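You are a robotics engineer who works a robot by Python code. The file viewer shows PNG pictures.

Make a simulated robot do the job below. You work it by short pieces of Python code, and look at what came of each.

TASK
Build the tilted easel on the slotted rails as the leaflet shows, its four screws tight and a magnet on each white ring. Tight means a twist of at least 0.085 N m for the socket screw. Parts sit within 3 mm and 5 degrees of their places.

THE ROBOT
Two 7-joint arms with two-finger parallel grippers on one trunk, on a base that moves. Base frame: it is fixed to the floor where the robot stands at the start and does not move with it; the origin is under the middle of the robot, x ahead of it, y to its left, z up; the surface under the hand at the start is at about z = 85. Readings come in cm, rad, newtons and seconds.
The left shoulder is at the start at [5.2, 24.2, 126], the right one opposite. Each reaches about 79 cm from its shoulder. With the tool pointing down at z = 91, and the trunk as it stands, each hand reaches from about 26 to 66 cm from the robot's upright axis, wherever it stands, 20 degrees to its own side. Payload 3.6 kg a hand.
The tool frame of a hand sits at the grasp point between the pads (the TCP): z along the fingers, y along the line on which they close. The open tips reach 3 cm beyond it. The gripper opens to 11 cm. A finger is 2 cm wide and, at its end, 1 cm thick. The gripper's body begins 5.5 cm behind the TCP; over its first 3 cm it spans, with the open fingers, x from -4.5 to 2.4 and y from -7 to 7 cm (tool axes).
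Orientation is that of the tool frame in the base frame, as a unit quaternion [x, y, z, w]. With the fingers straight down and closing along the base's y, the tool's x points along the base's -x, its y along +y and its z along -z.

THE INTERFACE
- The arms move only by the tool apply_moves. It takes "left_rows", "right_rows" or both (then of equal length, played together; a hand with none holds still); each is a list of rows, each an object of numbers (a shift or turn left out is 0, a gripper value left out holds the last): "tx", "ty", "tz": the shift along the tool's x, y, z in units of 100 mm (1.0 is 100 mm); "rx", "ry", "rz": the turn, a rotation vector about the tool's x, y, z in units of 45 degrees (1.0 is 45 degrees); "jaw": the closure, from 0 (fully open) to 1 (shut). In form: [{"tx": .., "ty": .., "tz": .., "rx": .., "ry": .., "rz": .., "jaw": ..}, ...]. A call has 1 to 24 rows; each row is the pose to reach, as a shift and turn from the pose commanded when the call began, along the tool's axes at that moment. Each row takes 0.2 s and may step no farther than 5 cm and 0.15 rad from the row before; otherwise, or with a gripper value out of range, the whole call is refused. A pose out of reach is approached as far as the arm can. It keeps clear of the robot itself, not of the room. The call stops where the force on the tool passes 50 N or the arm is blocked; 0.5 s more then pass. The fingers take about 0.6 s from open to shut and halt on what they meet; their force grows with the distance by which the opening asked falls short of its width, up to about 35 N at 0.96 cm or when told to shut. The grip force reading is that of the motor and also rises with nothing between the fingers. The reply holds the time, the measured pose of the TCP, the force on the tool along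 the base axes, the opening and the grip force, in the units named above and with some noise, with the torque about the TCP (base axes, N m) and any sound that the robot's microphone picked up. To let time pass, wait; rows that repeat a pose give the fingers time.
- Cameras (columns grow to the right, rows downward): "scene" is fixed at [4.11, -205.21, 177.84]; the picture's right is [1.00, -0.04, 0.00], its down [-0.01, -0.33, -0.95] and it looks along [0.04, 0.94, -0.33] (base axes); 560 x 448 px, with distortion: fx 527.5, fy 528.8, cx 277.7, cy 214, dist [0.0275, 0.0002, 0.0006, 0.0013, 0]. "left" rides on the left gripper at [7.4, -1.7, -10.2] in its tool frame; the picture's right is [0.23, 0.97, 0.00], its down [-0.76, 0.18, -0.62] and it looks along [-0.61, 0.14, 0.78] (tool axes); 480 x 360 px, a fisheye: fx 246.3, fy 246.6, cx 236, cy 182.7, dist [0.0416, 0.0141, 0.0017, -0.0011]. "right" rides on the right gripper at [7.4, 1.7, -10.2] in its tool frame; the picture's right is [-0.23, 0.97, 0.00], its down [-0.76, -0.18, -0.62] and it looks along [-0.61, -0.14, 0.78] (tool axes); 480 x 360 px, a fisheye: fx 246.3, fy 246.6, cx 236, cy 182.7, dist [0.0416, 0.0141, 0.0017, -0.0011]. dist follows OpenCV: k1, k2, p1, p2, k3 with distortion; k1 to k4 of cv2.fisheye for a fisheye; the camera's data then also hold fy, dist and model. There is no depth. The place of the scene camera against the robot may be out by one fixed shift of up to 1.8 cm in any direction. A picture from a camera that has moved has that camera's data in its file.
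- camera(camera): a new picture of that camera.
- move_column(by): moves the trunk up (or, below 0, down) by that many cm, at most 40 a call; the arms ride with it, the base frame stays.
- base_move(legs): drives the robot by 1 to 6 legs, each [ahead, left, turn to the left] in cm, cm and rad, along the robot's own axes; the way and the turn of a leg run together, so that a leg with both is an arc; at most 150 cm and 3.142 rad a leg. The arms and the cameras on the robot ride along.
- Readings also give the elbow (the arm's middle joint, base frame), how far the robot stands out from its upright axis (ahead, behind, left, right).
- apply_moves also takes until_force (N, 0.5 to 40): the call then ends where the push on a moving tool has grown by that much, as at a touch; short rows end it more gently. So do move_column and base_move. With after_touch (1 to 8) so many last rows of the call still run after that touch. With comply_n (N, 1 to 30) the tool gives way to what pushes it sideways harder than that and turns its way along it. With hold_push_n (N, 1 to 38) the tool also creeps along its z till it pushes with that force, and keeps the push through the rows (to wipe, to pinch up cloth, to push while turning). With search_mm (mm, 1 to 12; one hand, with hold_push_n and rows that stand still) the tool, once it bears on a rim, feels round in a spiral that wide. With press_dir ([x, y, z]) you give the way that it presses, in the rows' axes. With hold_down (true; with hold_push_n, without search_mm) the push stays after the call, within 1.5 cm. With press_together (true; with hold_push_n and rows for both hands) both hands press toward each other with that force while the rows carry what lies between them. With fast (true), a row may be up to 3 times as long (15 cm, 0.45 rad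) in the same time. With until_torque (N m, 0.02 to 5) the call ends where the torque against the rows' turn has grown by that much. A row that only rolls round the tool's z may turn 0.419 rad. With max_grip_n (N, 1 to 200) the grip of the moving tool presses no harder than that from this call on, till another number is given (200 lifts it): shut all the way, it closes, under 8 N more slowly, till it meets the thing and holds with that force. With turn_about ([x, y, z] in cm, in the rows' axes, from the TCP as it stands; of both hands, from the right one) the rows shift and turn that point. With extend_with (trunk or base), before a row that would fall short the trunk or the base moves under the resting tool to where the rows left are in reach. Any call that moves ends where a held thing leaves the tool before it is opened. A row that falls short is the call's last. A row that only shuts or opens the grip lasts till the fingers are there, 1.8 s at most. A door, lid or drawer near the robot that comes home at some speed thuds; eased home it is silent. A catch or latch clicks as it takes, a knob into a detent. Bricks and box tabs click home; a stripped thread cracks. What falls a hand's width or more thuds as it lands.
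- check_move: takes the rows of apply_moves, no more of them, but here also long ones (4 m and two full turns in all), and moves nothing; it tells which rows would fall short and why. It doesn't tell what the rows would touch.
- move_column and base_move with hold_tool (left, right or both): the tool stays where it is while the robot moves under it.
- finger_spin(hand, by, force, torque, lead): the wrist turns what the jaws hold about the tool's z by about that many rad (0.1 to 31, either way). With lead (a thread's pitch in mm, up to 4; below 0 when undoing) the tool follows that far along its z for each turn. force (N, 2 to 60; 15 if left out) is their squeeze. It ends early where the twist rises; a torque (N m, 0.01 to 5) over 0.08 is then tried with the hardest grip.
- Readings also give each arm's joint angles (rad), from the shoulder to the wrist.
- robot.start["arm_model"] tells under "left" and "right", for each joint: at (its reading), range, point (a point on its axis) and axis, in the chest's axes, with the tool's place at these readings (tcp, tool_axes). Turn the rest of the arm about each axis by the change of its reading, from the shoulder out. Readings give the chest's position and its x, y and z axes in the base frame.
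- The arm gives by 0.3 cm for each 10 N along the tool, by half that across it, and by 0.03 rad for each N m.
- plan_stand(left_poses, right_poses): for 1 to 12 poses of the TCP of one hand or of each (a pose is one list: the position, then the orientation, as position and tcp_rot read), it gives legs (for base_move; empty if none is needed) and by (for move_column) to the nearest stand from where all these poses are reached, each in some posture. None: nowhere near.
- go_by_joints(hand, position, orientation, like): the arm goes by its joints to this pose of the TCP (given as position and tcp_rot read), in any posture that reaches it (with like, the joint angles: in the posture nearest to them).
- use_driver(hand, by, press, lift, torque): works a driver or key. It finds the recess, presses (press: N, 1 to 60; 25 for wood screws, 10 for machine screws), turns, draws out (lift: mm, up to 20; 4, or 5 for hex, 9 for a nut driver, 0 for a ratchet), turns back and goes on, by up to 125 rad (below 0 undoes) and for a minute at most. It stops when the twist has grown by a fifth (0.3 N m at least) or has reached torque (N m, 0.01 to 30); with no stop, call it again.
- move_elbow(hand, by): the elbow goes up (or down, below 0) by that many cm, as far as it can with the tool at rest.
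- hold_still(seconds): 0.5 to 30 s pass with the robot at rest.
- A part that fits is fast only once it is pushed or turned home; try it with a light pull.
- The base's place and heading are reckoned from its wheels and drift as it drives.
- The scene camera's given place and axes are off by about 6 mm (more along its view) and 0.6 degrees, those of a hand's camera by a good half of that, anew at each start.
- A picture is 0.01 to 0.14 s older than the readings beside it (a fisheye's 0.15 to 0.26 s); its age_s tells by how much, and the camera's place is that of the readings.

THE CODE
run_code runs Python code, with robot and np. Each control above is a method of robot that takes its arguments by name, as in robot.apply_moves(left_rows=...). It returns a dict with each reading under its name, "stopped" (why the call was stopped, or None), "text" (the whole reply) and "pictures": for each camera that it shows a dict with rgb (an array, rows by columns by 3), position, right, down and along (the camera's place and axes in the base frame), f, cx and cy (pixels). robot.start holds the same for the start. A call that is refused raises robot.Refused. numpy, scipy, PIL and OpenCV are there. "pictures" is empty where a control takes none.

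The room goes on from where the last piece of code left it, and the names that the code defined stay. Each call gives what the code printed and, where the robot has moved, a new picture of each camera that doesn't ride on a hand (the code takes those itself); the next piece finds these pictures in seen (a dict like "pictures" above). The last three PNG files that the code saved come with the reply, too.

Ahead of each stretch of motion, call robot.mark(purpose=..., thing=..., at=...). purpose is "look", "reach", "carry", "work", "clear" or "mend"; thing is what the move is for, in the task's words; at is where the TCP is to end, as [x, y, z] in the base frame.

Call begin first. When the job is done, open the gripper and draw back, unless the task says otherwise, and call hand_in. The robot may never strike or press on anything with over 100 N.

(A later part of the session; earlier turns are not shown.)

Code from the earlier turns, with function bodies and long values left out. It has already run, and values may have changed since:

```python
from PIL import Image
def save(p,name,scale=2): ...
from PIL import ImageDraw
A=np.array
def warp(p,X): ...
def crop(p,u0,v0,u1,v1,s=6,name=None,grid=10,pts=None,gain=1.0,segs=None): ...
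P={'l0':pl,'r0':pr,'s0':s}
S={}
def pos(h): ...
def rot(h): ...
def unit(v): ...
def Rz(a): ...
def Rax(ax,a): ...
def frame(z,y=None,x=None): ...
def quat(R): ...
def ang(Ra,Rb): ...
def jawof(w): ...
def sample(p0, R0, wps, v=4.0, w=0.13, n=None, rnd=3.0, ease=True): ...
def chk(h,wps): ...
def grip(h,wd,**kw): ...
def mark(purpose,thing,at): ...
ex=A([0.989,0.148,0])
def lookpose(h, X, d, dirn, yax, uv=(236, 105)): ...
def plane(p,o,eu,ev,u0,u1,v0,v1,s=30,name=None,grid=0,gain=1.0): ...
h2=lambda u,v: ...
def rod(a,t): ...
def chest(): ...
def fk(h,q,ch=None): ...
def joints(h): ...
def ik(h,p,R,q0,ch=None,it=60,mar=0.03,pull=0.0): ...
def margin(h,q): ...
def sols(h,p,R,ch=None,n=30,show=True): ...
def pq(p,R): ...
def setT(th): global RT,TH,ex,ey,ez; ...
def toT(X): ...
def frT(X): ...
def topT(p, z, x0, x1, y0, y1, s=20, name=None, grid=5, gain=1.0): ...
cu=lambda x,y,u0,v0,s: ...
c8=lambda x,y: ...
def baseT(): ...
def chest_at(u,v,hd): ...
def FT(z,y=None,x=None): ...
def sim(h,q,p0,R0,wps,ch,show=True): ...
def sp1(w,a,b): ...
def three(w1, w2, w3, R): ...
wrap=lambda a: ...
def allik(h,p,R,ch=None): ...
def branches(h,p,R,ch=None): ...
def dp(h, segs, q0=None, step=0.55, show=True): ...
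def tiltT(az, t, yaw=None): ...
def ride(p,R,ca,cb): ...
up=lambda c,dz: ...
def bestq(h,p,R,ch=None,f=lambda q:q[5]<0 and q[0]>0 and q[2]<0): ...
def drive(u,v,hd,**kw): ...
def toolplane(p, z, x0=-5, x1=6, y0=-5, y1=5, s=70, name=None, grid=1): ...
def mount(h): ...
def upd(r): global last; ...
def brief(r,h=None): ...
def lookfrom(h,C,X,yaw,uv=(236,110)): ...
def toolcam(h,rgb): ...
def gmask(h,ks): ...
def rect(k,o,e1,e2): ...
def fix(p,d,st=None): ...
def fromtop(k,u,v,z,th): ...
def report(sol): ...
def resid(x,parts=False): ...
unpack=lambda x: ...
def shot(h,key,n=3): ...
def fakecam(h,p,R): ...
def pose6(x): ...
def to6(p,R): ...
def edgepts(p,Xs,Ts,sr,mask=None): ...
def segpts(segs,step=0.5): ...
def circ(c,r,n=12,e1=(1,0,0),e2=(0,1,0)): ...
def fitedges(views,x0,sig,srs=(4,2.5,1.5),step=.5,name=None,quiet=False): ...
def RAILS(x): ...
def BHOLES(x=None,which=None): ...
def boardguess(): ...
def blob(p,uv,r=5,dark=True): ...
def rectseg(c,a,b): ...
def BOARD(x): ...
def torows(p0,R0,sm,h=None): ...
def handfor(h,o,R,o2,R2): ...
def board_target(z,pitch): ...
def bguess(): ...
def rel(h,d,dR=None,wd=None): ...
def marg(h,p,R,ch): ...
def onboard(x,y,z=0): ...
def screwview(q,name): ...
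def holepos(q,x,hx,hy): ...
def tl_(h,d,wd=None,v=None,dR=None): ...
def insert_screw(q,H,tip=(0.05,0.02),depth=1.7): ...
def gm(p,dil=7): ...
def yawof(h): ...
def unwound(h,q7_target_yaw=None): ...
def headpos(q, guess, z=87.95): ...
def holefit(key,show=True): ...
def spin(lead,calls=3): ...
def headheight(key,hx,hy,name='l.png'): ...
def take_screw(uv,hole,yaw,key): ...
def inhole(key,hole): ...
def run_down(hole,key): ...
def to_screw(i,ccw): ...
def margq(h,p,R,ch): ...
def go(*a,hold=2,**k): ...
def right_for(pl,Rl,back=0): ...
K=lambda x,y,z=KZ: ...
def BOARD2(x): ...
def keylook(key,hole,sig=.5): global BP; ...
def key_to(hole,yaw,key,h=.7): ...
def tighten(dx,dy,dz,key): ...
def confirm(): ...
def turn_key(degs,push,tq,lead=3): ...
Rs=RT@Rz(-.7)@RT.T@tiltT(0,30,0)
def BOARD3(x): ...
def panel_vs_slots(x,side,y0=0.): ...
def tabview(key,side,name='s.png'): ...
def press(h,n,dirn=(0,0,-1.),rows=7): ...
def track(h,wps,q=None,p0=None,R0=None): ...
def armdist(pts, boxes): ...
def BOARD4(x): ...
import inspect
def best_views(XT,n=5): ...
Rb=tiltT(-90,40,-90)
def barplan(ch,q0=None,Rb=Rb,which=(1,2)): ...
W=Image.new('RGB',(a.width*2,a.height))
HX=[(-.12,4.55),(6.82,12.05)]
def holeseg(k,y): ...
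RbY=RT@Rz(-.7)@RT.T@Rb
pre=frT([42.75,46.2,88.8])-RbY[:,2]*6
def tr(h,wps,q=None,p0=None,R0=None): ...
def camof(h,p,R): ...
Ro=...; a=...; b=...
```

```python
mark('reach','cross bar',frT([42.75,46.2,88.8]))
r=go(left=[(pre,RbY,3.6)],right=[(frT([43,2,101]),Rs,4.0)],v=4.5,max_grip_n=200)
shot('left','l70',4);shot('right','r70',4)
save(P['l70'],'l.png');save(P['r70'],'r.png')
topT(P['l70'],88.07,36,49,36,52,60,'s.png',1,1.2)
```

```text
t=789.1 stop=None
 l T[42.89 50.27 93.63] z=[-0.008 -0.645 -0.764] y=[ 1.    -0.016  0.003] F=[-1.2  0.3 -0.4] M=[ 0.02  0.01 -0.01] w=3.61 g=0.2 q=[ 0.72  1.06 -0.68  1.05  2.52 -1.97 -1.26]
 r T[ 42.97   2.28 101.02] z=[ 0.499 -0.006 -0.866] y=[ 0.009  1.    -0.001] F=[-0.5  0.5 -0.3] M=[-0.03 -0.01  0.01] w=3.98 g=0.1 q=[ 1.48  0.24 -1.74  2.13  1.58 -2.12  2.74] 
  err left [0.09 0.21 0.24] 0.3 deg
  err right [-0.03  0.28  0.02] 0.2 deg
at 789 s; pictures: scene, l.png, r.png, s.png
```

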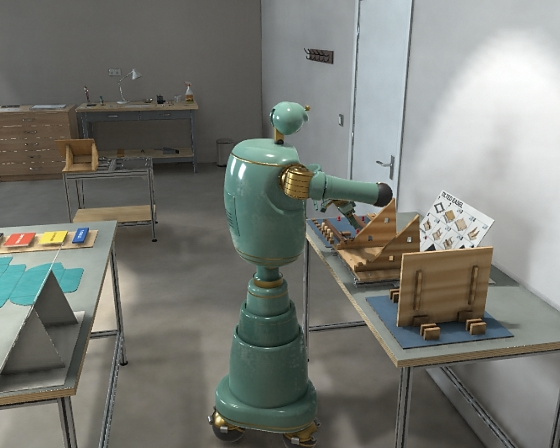

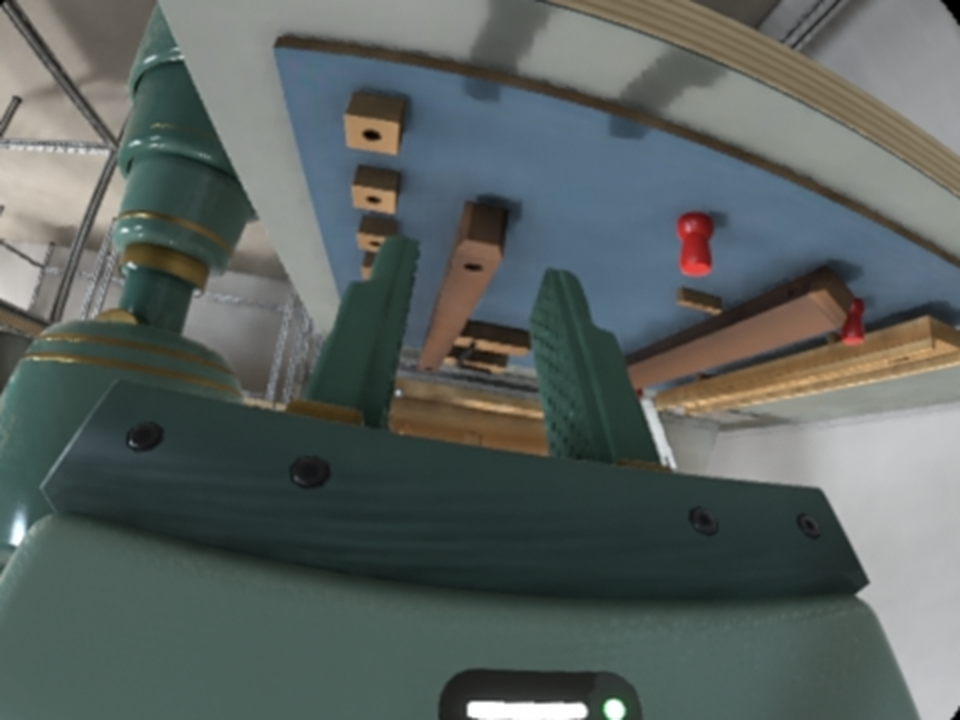

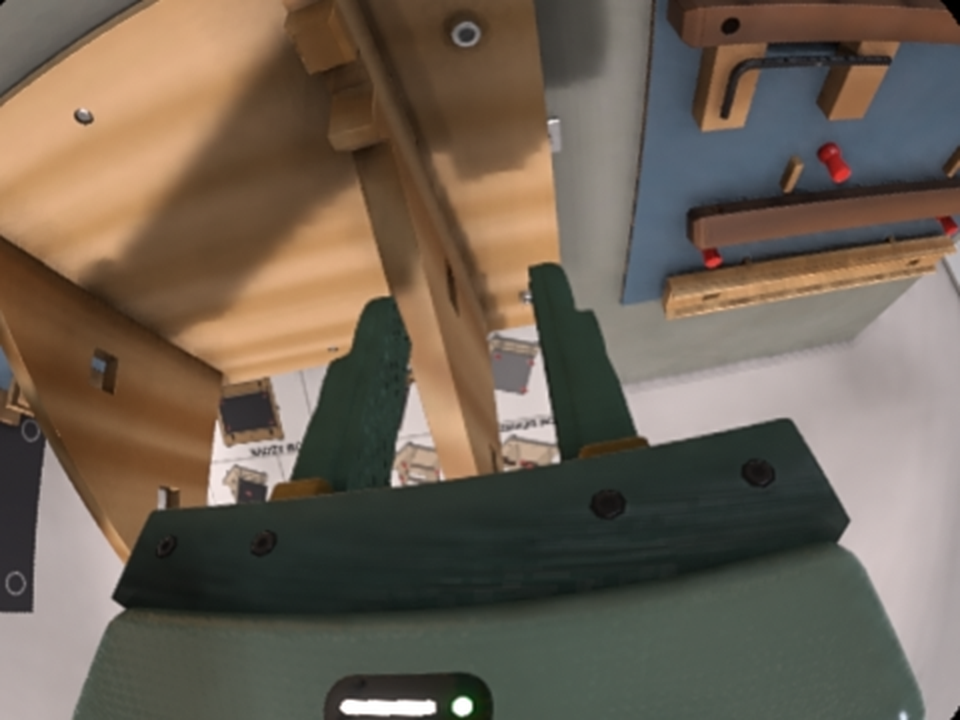

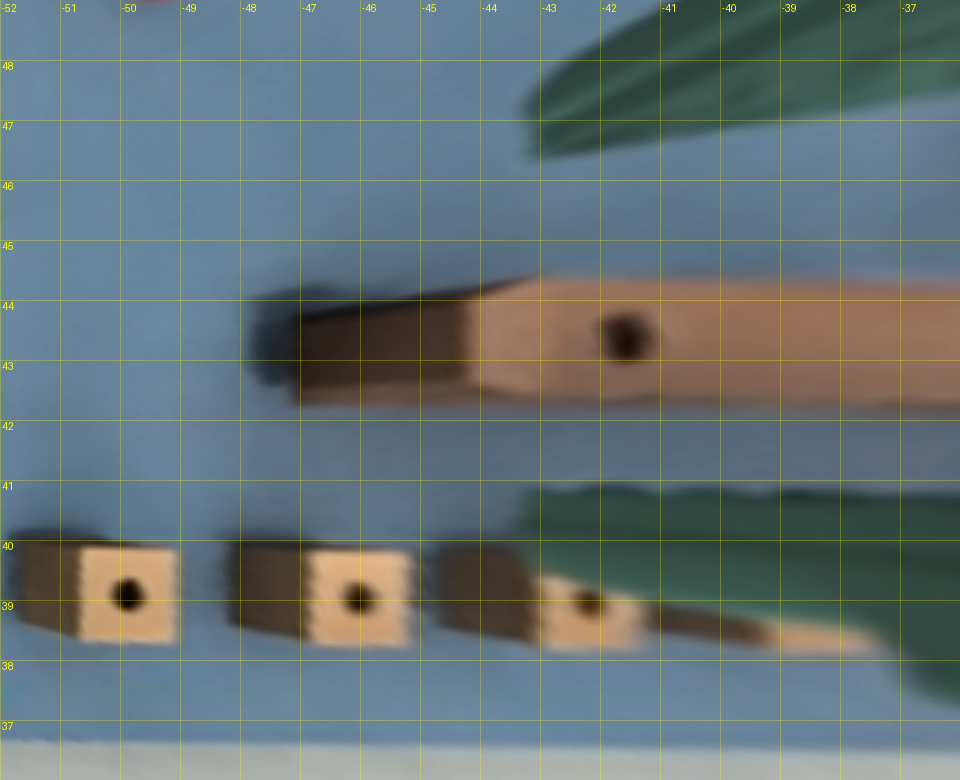

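```python
a=topT(P['ls2'],88.07,36,47,34,52,40,None,1,1.2); b=topT(P['r70'],88.07,38,49,10,28,40,None,1,1.2)
c=topT(P['l55'],88.07,38,49,10,28,40,None,1,1.2); d=topT(P['l2'],88.07,36,47,34,52,40,None,1,1.2)
W=Image.new('RGB',(a.width*2,a.height*2));W.paste(a,(0,0));W.paste(b,(a.width,0));W.paste(d,(0,a.height));W.paste(c,(a.width,a.height));W.save('s.png')
print(toT(A(P['l70']['position'])),P['ls2']['base'] if 'base' in P['ls2'] else None,P['l55']['base'])
```

```text
[41.479 61.831 96.783] [  3.935 -18.433 -14.104] [ 5.022 -0.183  5.777]
at 789 s; pictures: s.png
```

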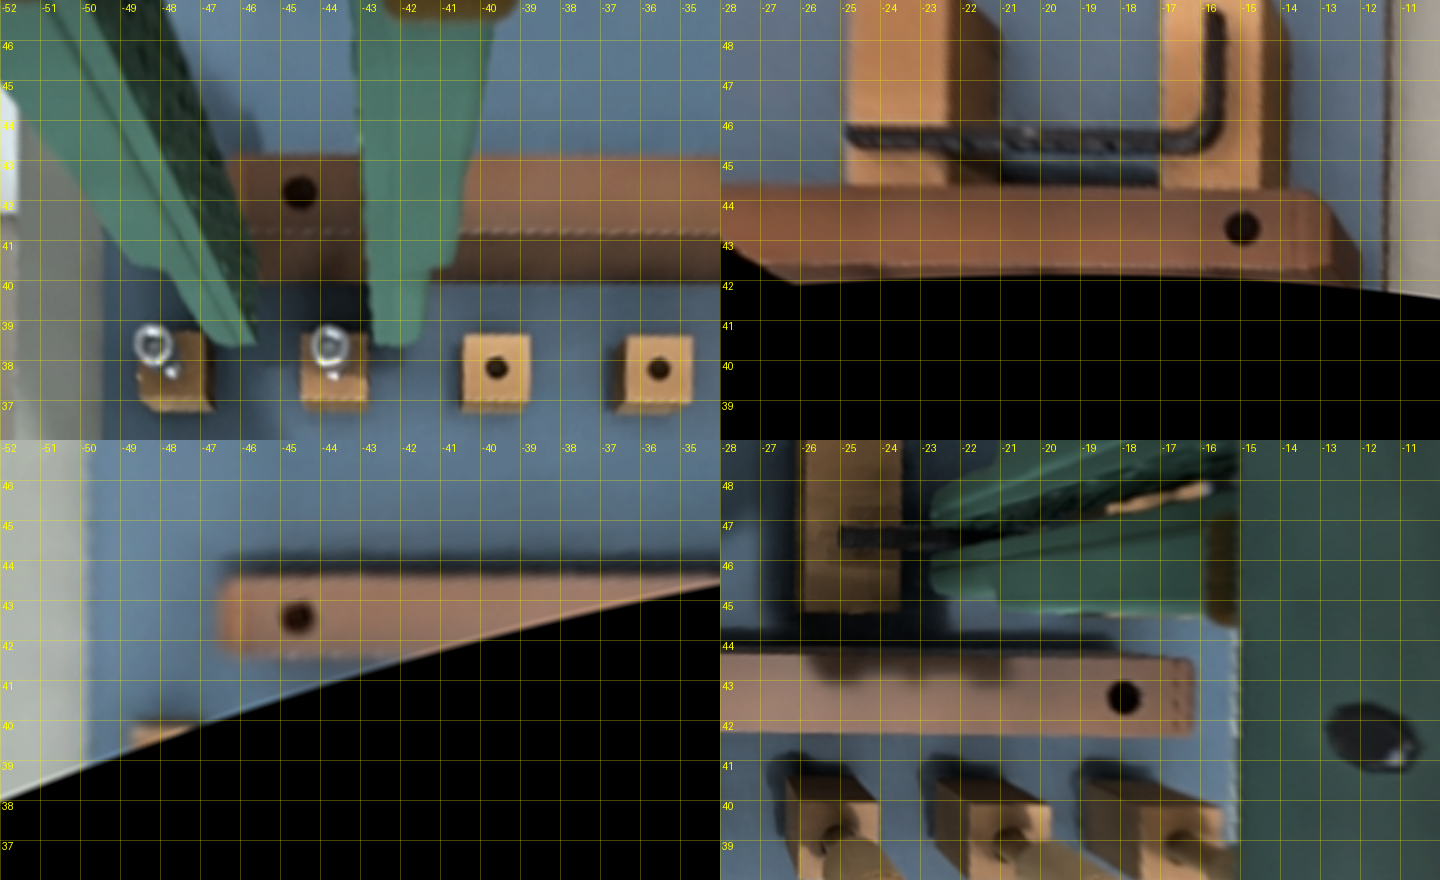

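```python
ks=['l55','l56','l57','l58','r58','l59','r59','l60','r60','r63','r64','r65','p2L','p2R','r70']
ims=[]
for k in ks:
    im=topT(P[k],88.07,37,50,10,28,18,None,2,1.2); ImageDraw.Draw(im).text((100,100),k,fill=(255,0,0)); ims.append(im)
w,h=ims[0].size
W=Image.new('RGB',(w*4,h*4))
for i,im in enumerate(ims): W.paste(im,((i%4)*w,(i//4)*h))
W.save('s.png')
for k in ks: print(k,np.round(toT(P[k]['tp']),1))
```

```text
l55 [46.4 21.7 90.7]
l56 [45.9 21.5 93.6]
l57 [ 51.1  21.1 103.1]
l58 [ 50.3  -8.4 100.4]
r58 [ 55.7 -42.6  98.3]
l59 [ 50.3  -8.4 100.4]
r59 [ 53.2 -23.3 104.5]
l60 [ 50.3  -8.4 100.4]
r60 [ 52.9 -23.  102.1]
r63 [ 55.6 -50.5  98.2]
r64 [ 52.8  -0.  103.8]
r65 [ 53.3  -0.1 102.2]
p2L [ 50.   14.7 100.5]
p2R [ 49.9  -0.2 106.4]
r70 [ 43.    2.3 101. ]
at 789 s; pictures: s.png
```

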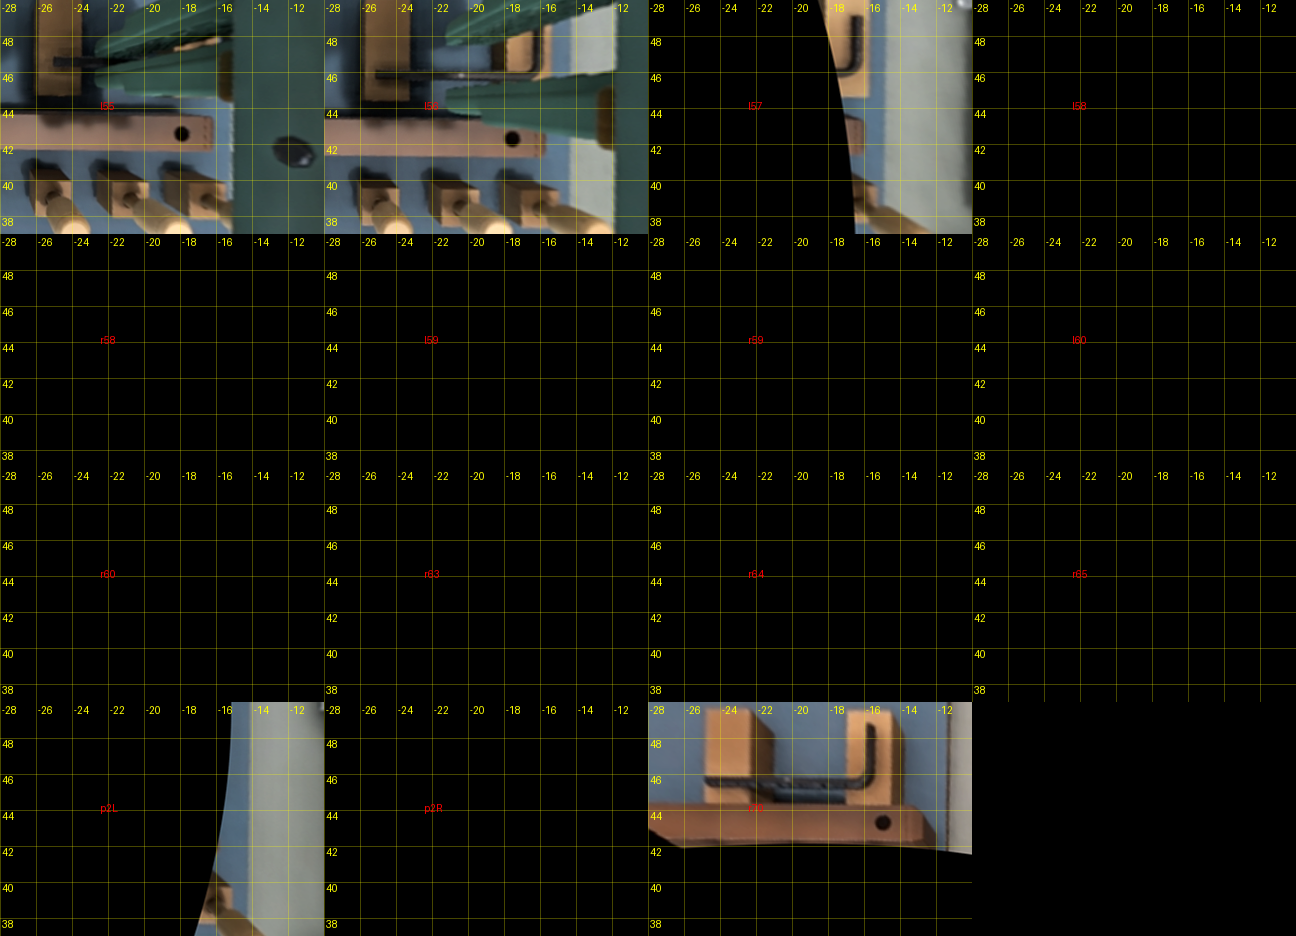

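```python
print(r['text'])
shot('scene','s3',8)
a=crop(P['s3'],300,195,400,275,7,grid=0,gain=1.2); b=crop(P['s2'],300,195,400,275,7,grid=0,gain=1.2)
W=Image.new('RGB',(a.width*2,a.height));W.paste(a,(0,0));W.paste(b,(a.width,0));W.save('s.png')
topT(P['r70'],87.7,40,75,10,50,22,'r.png',2,1.2)
topT(P['l70'],87.7,35,75,20,55,22,'l.png',2,1.2)
```

```text
time_s: 789.1
left_position: [33.84, 56.68, 93.75]
left_tcp_rot: [0.611, 0.713, -0.223, 0.261]
left_wrist_force: [-1.2, 0.1, -0.4]
left_mean force: [0.02, 0.17, -0.03]
left_torque: [0.02, 0.01, -0.01]
left_grip_width: 3.61
left_grasp_force: 0.2
left_joint angles: [0.717, 1.065, -0.677, 1.051, 2.524, -1.972, -1.262]
left_elbow: [7.81, 54.35, 114.2]
right_position: [42.04, 9.42, 100.87]
right_tcp_rot: [-0.078, 0.963, 0.02, 0.258]
right_wrist_force: [-0.6, 0.4, -0.3]
right_mean force: [0.09, -0.04, -0.15]
right_torque: [-0.03, -0.02, 0.01]
right_grip_width: 3.98
right_grasp_force: 0.1
right_joint angles: [1.484, 0.237, -1.744, 2.129, 1.576, -2.124, 2.745]
right_elbow: [46.92, -17.15, 120.76]
left joints allow a turn about the tool's z of: [2.269, -4.538]
right joints allow a turn about the tool's z of: [0.175, -5.76]
trunk travel left (down, up): [-38.1, 38.2]
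robot x, y, heading: [4.98, 0.67, 0.271]
stands out: [49.5, 29.6, 63.8, 35.2]
chest position: [7.84, 1.87, 126.77]
chest axes: [[0.9602, 0.266, -0.0851], [-0.267, 0.9637, -0.0001], [0.0819, 0.0228, 0.9964]]
at 789 s; pictures: s.png, r.png, l.png
```

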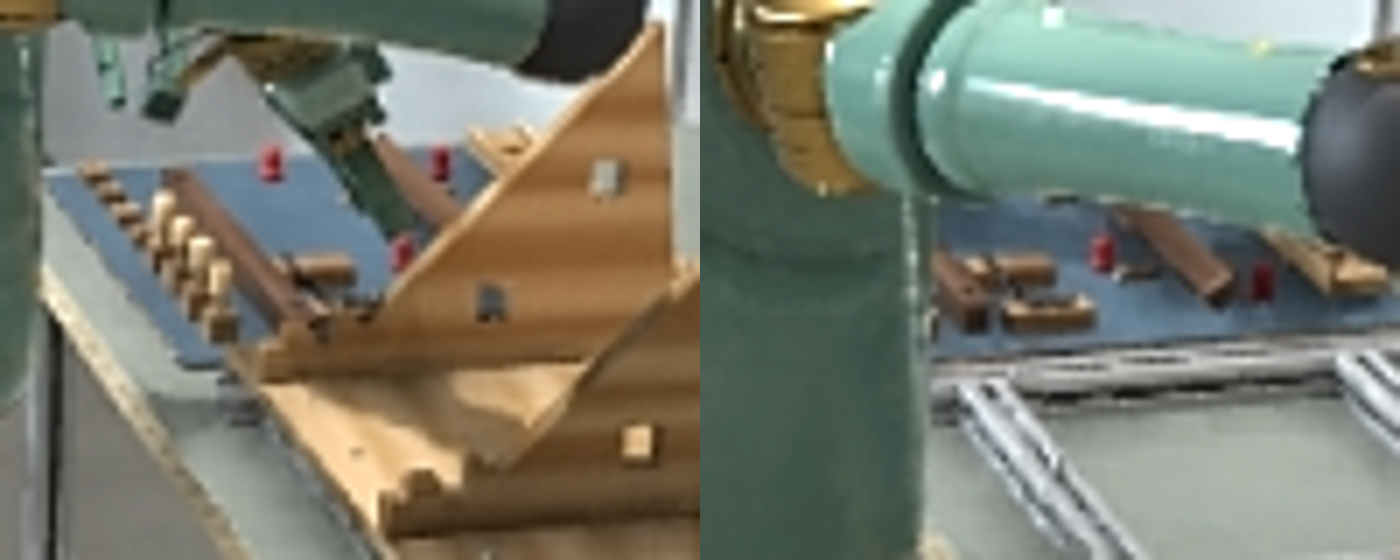

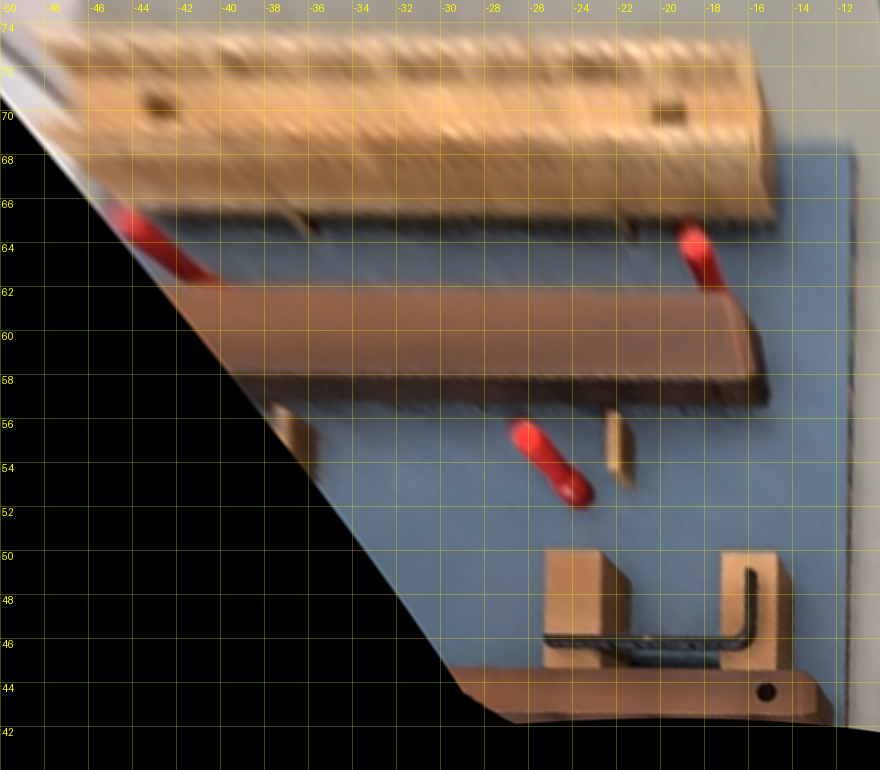

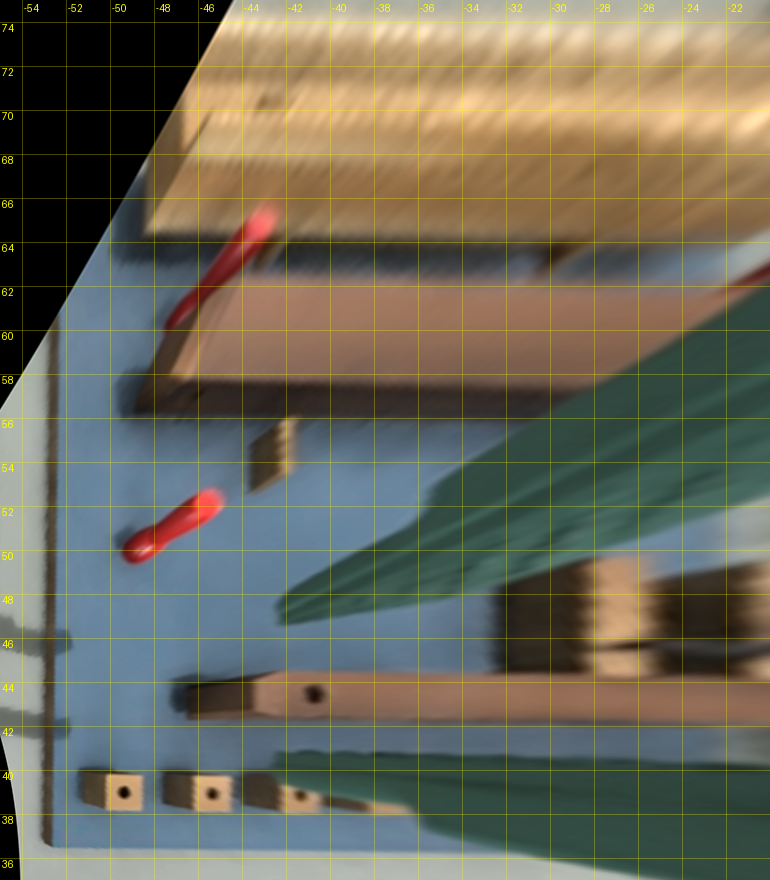

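```python
from scipy.spatial import ConvexHull
def polyedges(V):
    V=A(V,float);H=ConvexHull(V);E={}
    for s,eq in zip(H.simplices,H.equations):
        for i in range(3): E.setdefault(tuple(sorted((s[i],s[(i+1)%3]))),[]).append(eq)
    return [(V[a],V[b],q[0],q[1]) for (a,b),q in E.items() if abs(q[0][:3]@q[1][:3])<.999]
def visedges(E,x,p,sil=False,trim=.1,minang=0):
    o,R=pose6(x);c=R.T@(A(p['position'])-o);out=[]
    for a,b,e1,e2 in E:
        m=(a+b)/2;d=unit(c-m);f1,f2=e1[:3]@d,e2[:3]@d
        if max(f1,f2)<=0.0: continue
        if min(f1,f2)>0 and (sil or e1[:3]@e2[:3]>.5 or min(f1,f2)<.12): continue
        L=np.linalg.norm(b-a);t=min(trim/L,.2);out.append((a+(b-a)*t,b-(b-a)*t))
    return out
def barV(L=15.05,t=.55,i=.28,a=1.0,b=1.25):
    return [[sx*(a-k*i),sy*(L-t+k*t),sz*(b-k*i)] for sx in(1,-1) for sy in(1,-1) for sz in(1,-1) for k in(0,1)]
BE=polyedges(barV())
def barsegs(x,p,sil=False):
    s=visedges(BE,x,p,sil);o,R=pose6(x);c=R.T@(A(p['position'])-o)
    for sz in(1,-1):
        for sy in(1,-1):
            m=A([0,sy*13.2,sz*1.25])
            if unit(c-m)[2]*sz>.25: s+=circ(m,.42,8)
    return s
xb=A([43.35,28.4,86.83,0,0,0.])
vw=[(P[k],barsegs(xb,P[k]),gm(P[k])) for k in('l70','r70')]
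xb=fitedges(vw,xb,[.5,.5,.15,.3,.5,1],name='s.png')
xb1=fitedges(vw[:1],xb,[.5,.5,.1,.2,.5,1],srs=(2,1.5))
a=crop(P['l70'],380,120,440,170,12,grid=0,gain=1.6); b=crop(P['r70'],335,90,395,140,12,grid=0,gain=1.6)
W=Image.new('RGB',(a.width*2,a.height));W.paste(a,(0,0));W.paste(b,(a.width,0));W.save('l.png')
```

```text
fit [43.32 28.05 86.81 -0.55 -0.27 -0.42] sd [0.02 0.06 0.03 0.18 0.42 0.11] n 195 med 0.55
fit [43.24 27.98 86.76 -0.62 -0.68 -0.92] sd [0.02 0.16 0.07 0.17 0.43 0.09] n 144 med 0.20
at 789 s; pictures: s.png, l.png
```

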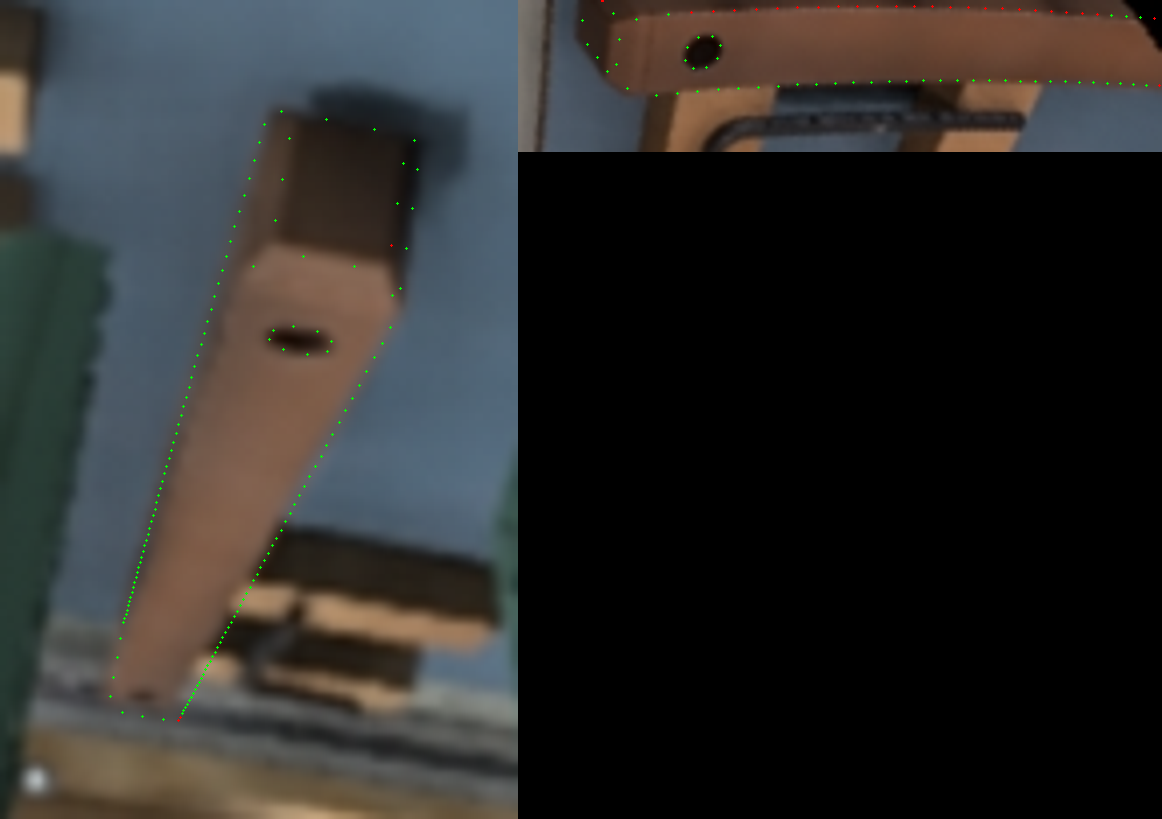

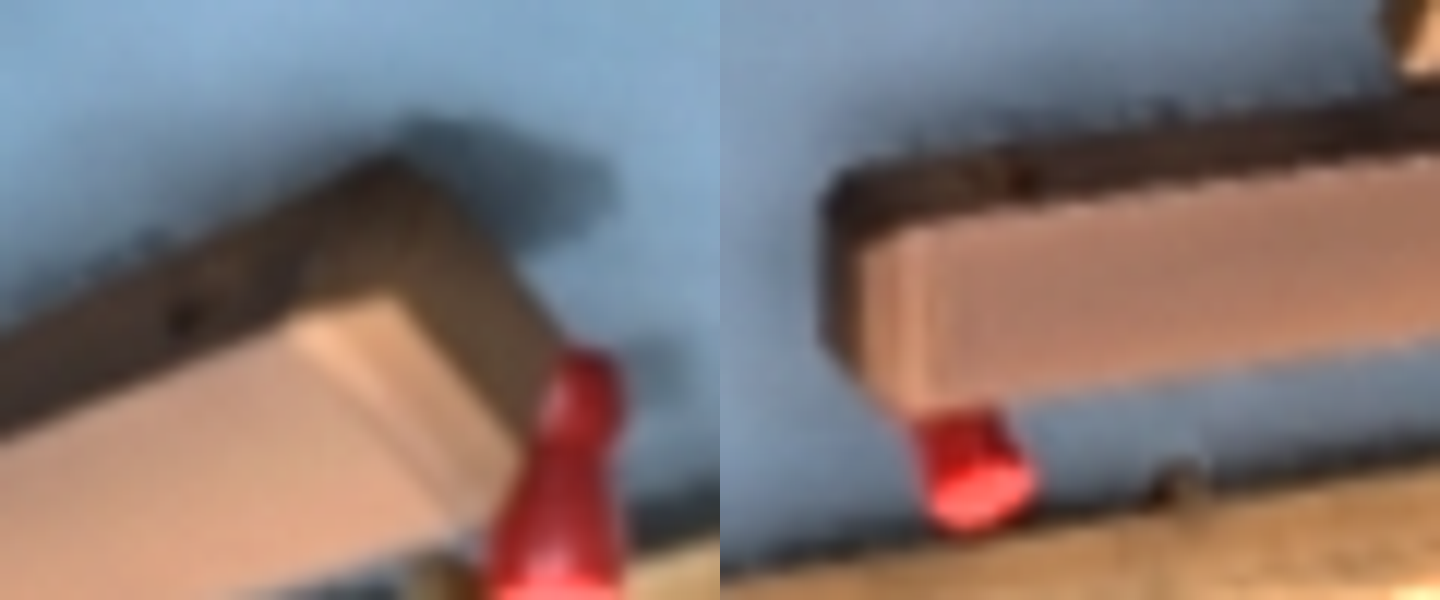

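```python
def barsegsR(x,p,a0,sil=False):
    Rm=Rax([0,1,0],a0);E=polyedges(A(barV())@Rm.T);s=visedges(E,x,p,sil);o,R=pose6(x);c=Rm.T@R.T@(A(p['position'])-o)
    for sz in(1,-1):
        for sy in(1,-1):
            m=A([0,sy*13.2,sz*1.25])
            if unit(c-m)[2]*sz>.4: s+=[(Rm@a,Rm@b) for a,b in circ(m,.42,8)]
    return s
for a0 in (30,45,60,75,90):
    zc=85.6+1.25*abs(np.cos(np.radians(a0)))+abs(np.sin(np.radians(a0)))
    x=A([59.3,31.2,zc,0,0,-.7])
    vw=[(P[k],barsegsR(x,P[k],a0),gm(P[k])) for k in('l70','r70','p2R')]
    print(a0,end=' ');x=fitedges(vw,x,[.7,.5,.4,.3,10,1])
ims=[]
for k,box in (('l22',(20,40,120,130)),('l20',(360,55,460,145)),('l23',(30,95,130,185)),('l21',(85,165,185,255))): ims.append(crop(P[k],*box,6,grid=0,gain=1.6))
W=Image.new('RGB',(1200,1080))
for i,im in enumerate(ims): W.paste(im,((i%2)*600,(i//2)*540))
W.save('s.png')
```

```text
30 fit [ 59.32  31.08  87.64   0.3  -10.14  -0.38] sd [0.05 0.06 0.03 0.22 0.92 0.27] n 236 med 0.24
45 fit [60.43 31.06 86.79  0.35 11.51 -0.19] sd [0.04 0.06 0.03 0.14 0.68 0.29] n 346 med 0.23
60 fit [60.35 31.01 86.83  0.   -1.63 -0.64] sd [0.04 0.06 0.03 0.18 0.62 0.26] n 384 med 0.32
75 fit [ 60.36  31.04  86.82  -0.   -16.38  -0.48] sd [0.03 0.05 0.03 0.2  0.56 0.21] n 432 med 0.29
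90 fit [ 60.34  31.07  86.82  -0.01 -30.94  -0.38] sd [0.03 0.05 0.03 0.23 0.55 0.21] n 442 med 0.30
at 789 s; pictures: s.png
```

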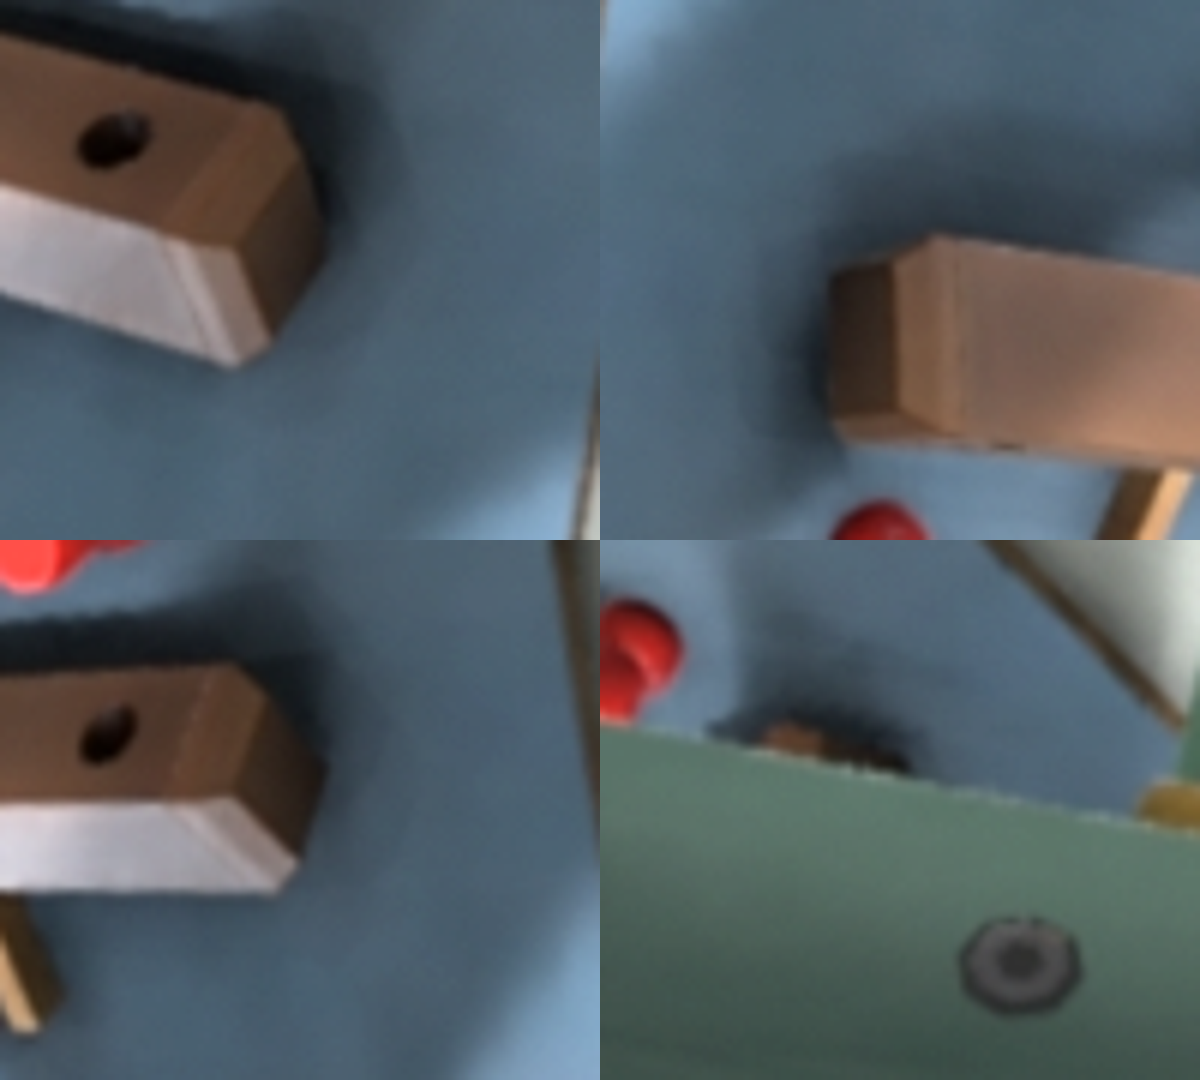

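```python
BE=polyedges(barV(15.1,.55,.35))
mark('reach','cross bar',frT([43.26,43.8,88.8]))
R_=rot('left')
r=go(left=[(frT([43.24,45.3,90.3]),R_,3.0),(frT([43.24,43.8,88.8]),R_,3.0,1.2)],v=3,until_force=6)
shot('left','l71',4)
xb=A([43.24,28.4,86.83,0,0,-.9])
xb1=fitedges([(P['l71'],barsegs(xb,P['l71']),gm(P['l71']))],xb,[.3,.5,.2,.2,.5,.5],name='s.png')
save(P['l71'],'l.png')
```

```text
t=792.9 stop=None
 l T[43.14 43.5  88.47] z=[-0.01  -0.644 -0.765] y=[ 1.    -0.015 -0.   ] F=[ 0.2 -0.7 -0.9] M=[0.   0.02 0.04] w=2.99 g=0.1 q=[ 0.59  1.   -0.67  1.2   2.36 -1.74 -1.27] 
  err left [-0.1  -0.3  -0.33] 0.2 deg
fit [43.27 28.01 86.62 -0.08 -0.14 -0.73] sd [0.02 0.12 0.04 0.15 0.45 0.11] n 112 med 0.18
at 793 s; pictures: scene, s.png, l.png
```

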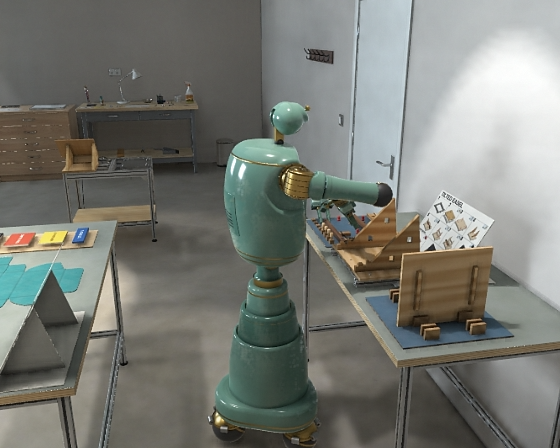

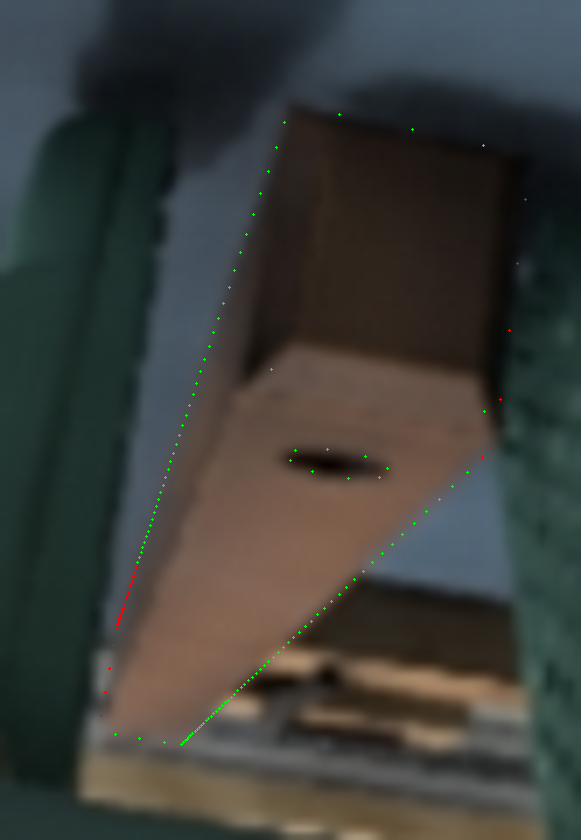

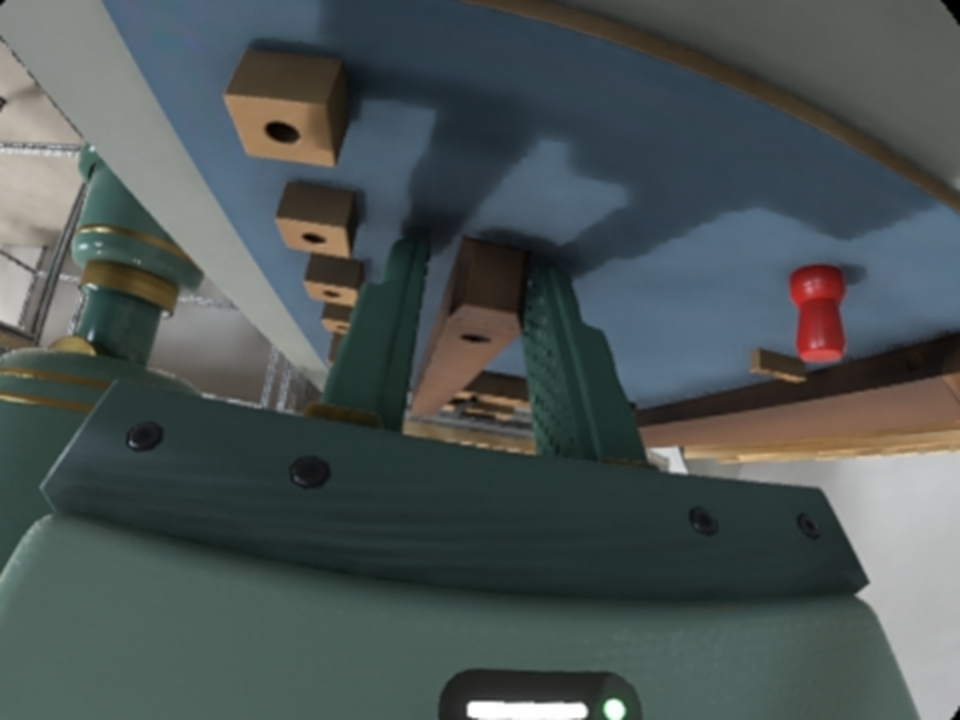

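```python
def intool(h,x,p=None):
    o,R=pose6(x);tp,tR=(p['tp'],p['tR']) if p is not None else (pos(h),rot(h));return tR.T@(o-tp),tR.T@R
print(np.round(intool('left',xb1,P['l71'])[0],2))
r=go(left=[rel('left',[.27,0,0],wd=2.6)],hold=0,ease=False,quiet=True)
r=grip('left',0)
shot('left','l72',4)
mark('carry','cross bar',frT([50.6,3.5,95.7]))
r=go(left=[rel('left',[-.1,0,1.5])+(1.0,),rel('left',[-.1,0,4.5])+(2.5,)],ease=False,hold=3,until_force=8)
print(S['left_mean force'],S['left_torque'])
shot('left','l73',4);shot('right','r73',4)
W=Image.new('RGB',(1200,720));W.paste(crop(P['l72'],190,100,290,220,6,gain=1.5),(0,0));W.paste(crop(P['l73'],190,100,290,220,6,gain=1.5),(600,0));W.save('l.png');save(P['r73'],'r.png')
```

```text
[-10.66   0.36  11.4 ]
t=794.2 stop=None
 l T[43.52 43.64 88.62] z=[-0.012 -0.644 -0.765] y=[ 1.    -0.018 -0.   ] F=[ 0.6 -0.4  0.3] M=[ 0.    0.02 -0.03] w=1.96 g=35.3 q=[ 0.6   0.98 -0.67  1.19  2.36 -1.75 -1.27] 
t=796.8 stop=None
 l T[43.4  43.41 93.1 ] z=[-0.01  -0.643 -0.766] y=[ 1.    -0.014 -0.001] F=[ 0.3  0.1 -1.9] M=[ 0.15 -0.01  0.01] w=1.96 g=35.0 q=[ 0.62  1.07 -0.67  1.32  2.42 -1.78 -1.16] 
  err left [-0.01 -0.23 -0.02] 0.2 deg
[-0.16, 0.02, -0.94] [0.15, 0.02, 0.01]
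at 797 s; pictures: scene, l.png, r.png
```

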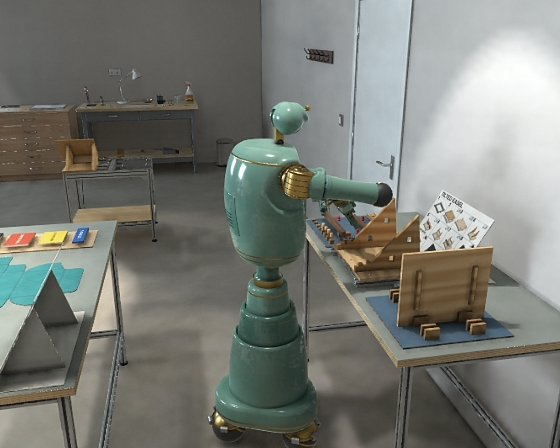

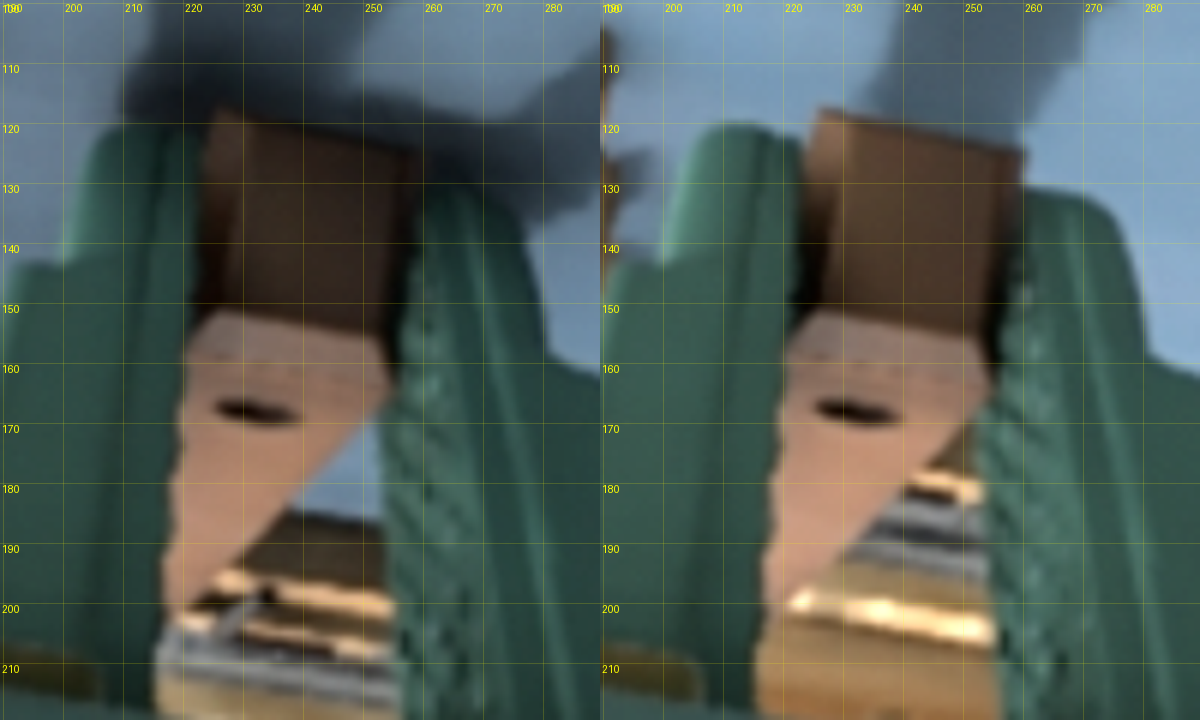

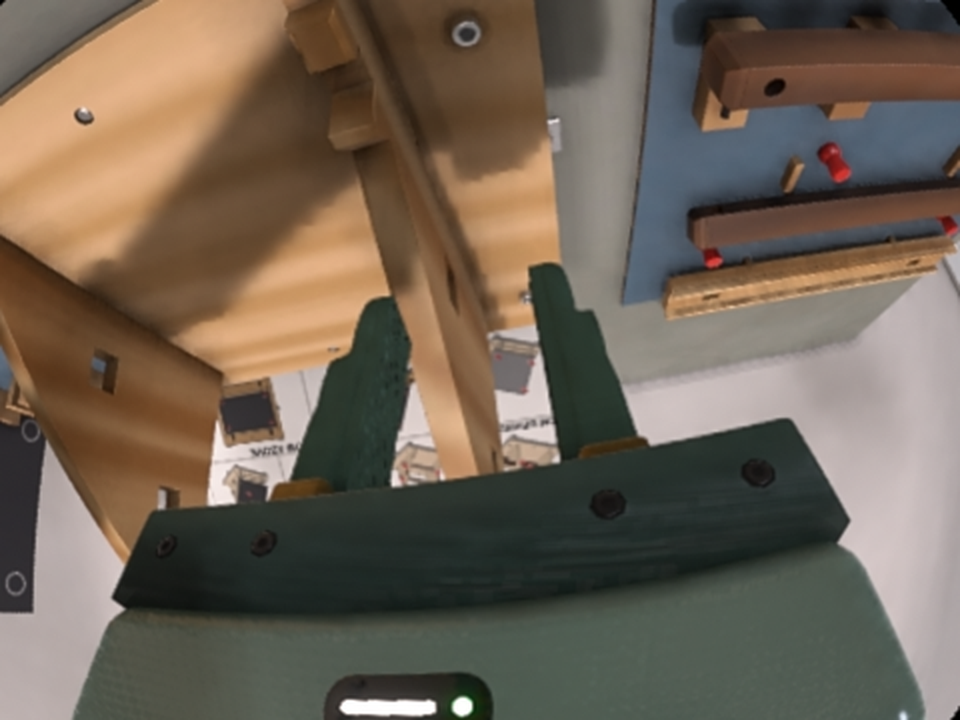

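```python
bo,bR=intool('left',xb1,P['l71']); bo[1]=0
# pads square the bar: its x axis is the tool's y
ax=bR[:,1].copy();ax[1]=0;ax=unit(ax);bR=np.c_[[0,1,0],ax,np.cross([0,1,0],ax)]
print(np.round(bR,3))
BP=A([50.6,-11.7,89.26,0,0,-.65])
def barhand(k,y,dx=0,dz=0):
    o,R=pose6(BP);c=o+R@A([HX[k][0]+dx,y,HX[k][1]+dz]);Rt=R@bR.T;return c-Rt@bo,Rt
p_,R_=barhand(0,28.55)
print(toT(p_))
r=go(left=[(frT([47,40,95.5]),R_),(p_,R_)],v=3.2,hold=3,until_force=None) if False else go(left=[(frT([47,40,95.5]),R_),(p_,R_)],v=3.2,hold=3)
shot('left','l74',5);shot('right','r74',5)
save(P['r74'],'r.png');crop(P['l74'],180,100,300,225,7,'l.png',gain=1.4)
```

```text
[[ 0.     0.766 -0.643]
 [ 1.     0.     0.   ]
 [ 0.    -0.643 -0.766]]
[50.98  32.341 95.68 ]
t=798.7 stop=None
 l T[51.03 32.44 95.7 ] z=[-0.011 -0.643 -0.766] y=[ 1.    -0.014 -0.003] F=[ 0.3  0.  -0.6] M=[ 0.12 -0.04  0.  ] w=1.96 g=34.7 q=[ 0.84  0.83 -0.77  1.35  2.27 -1.76 -0.88] 
  err left [0.05 0.1  0.02] 0.2 deg
at 799 s; pictures: scene, r.png, l.png
```

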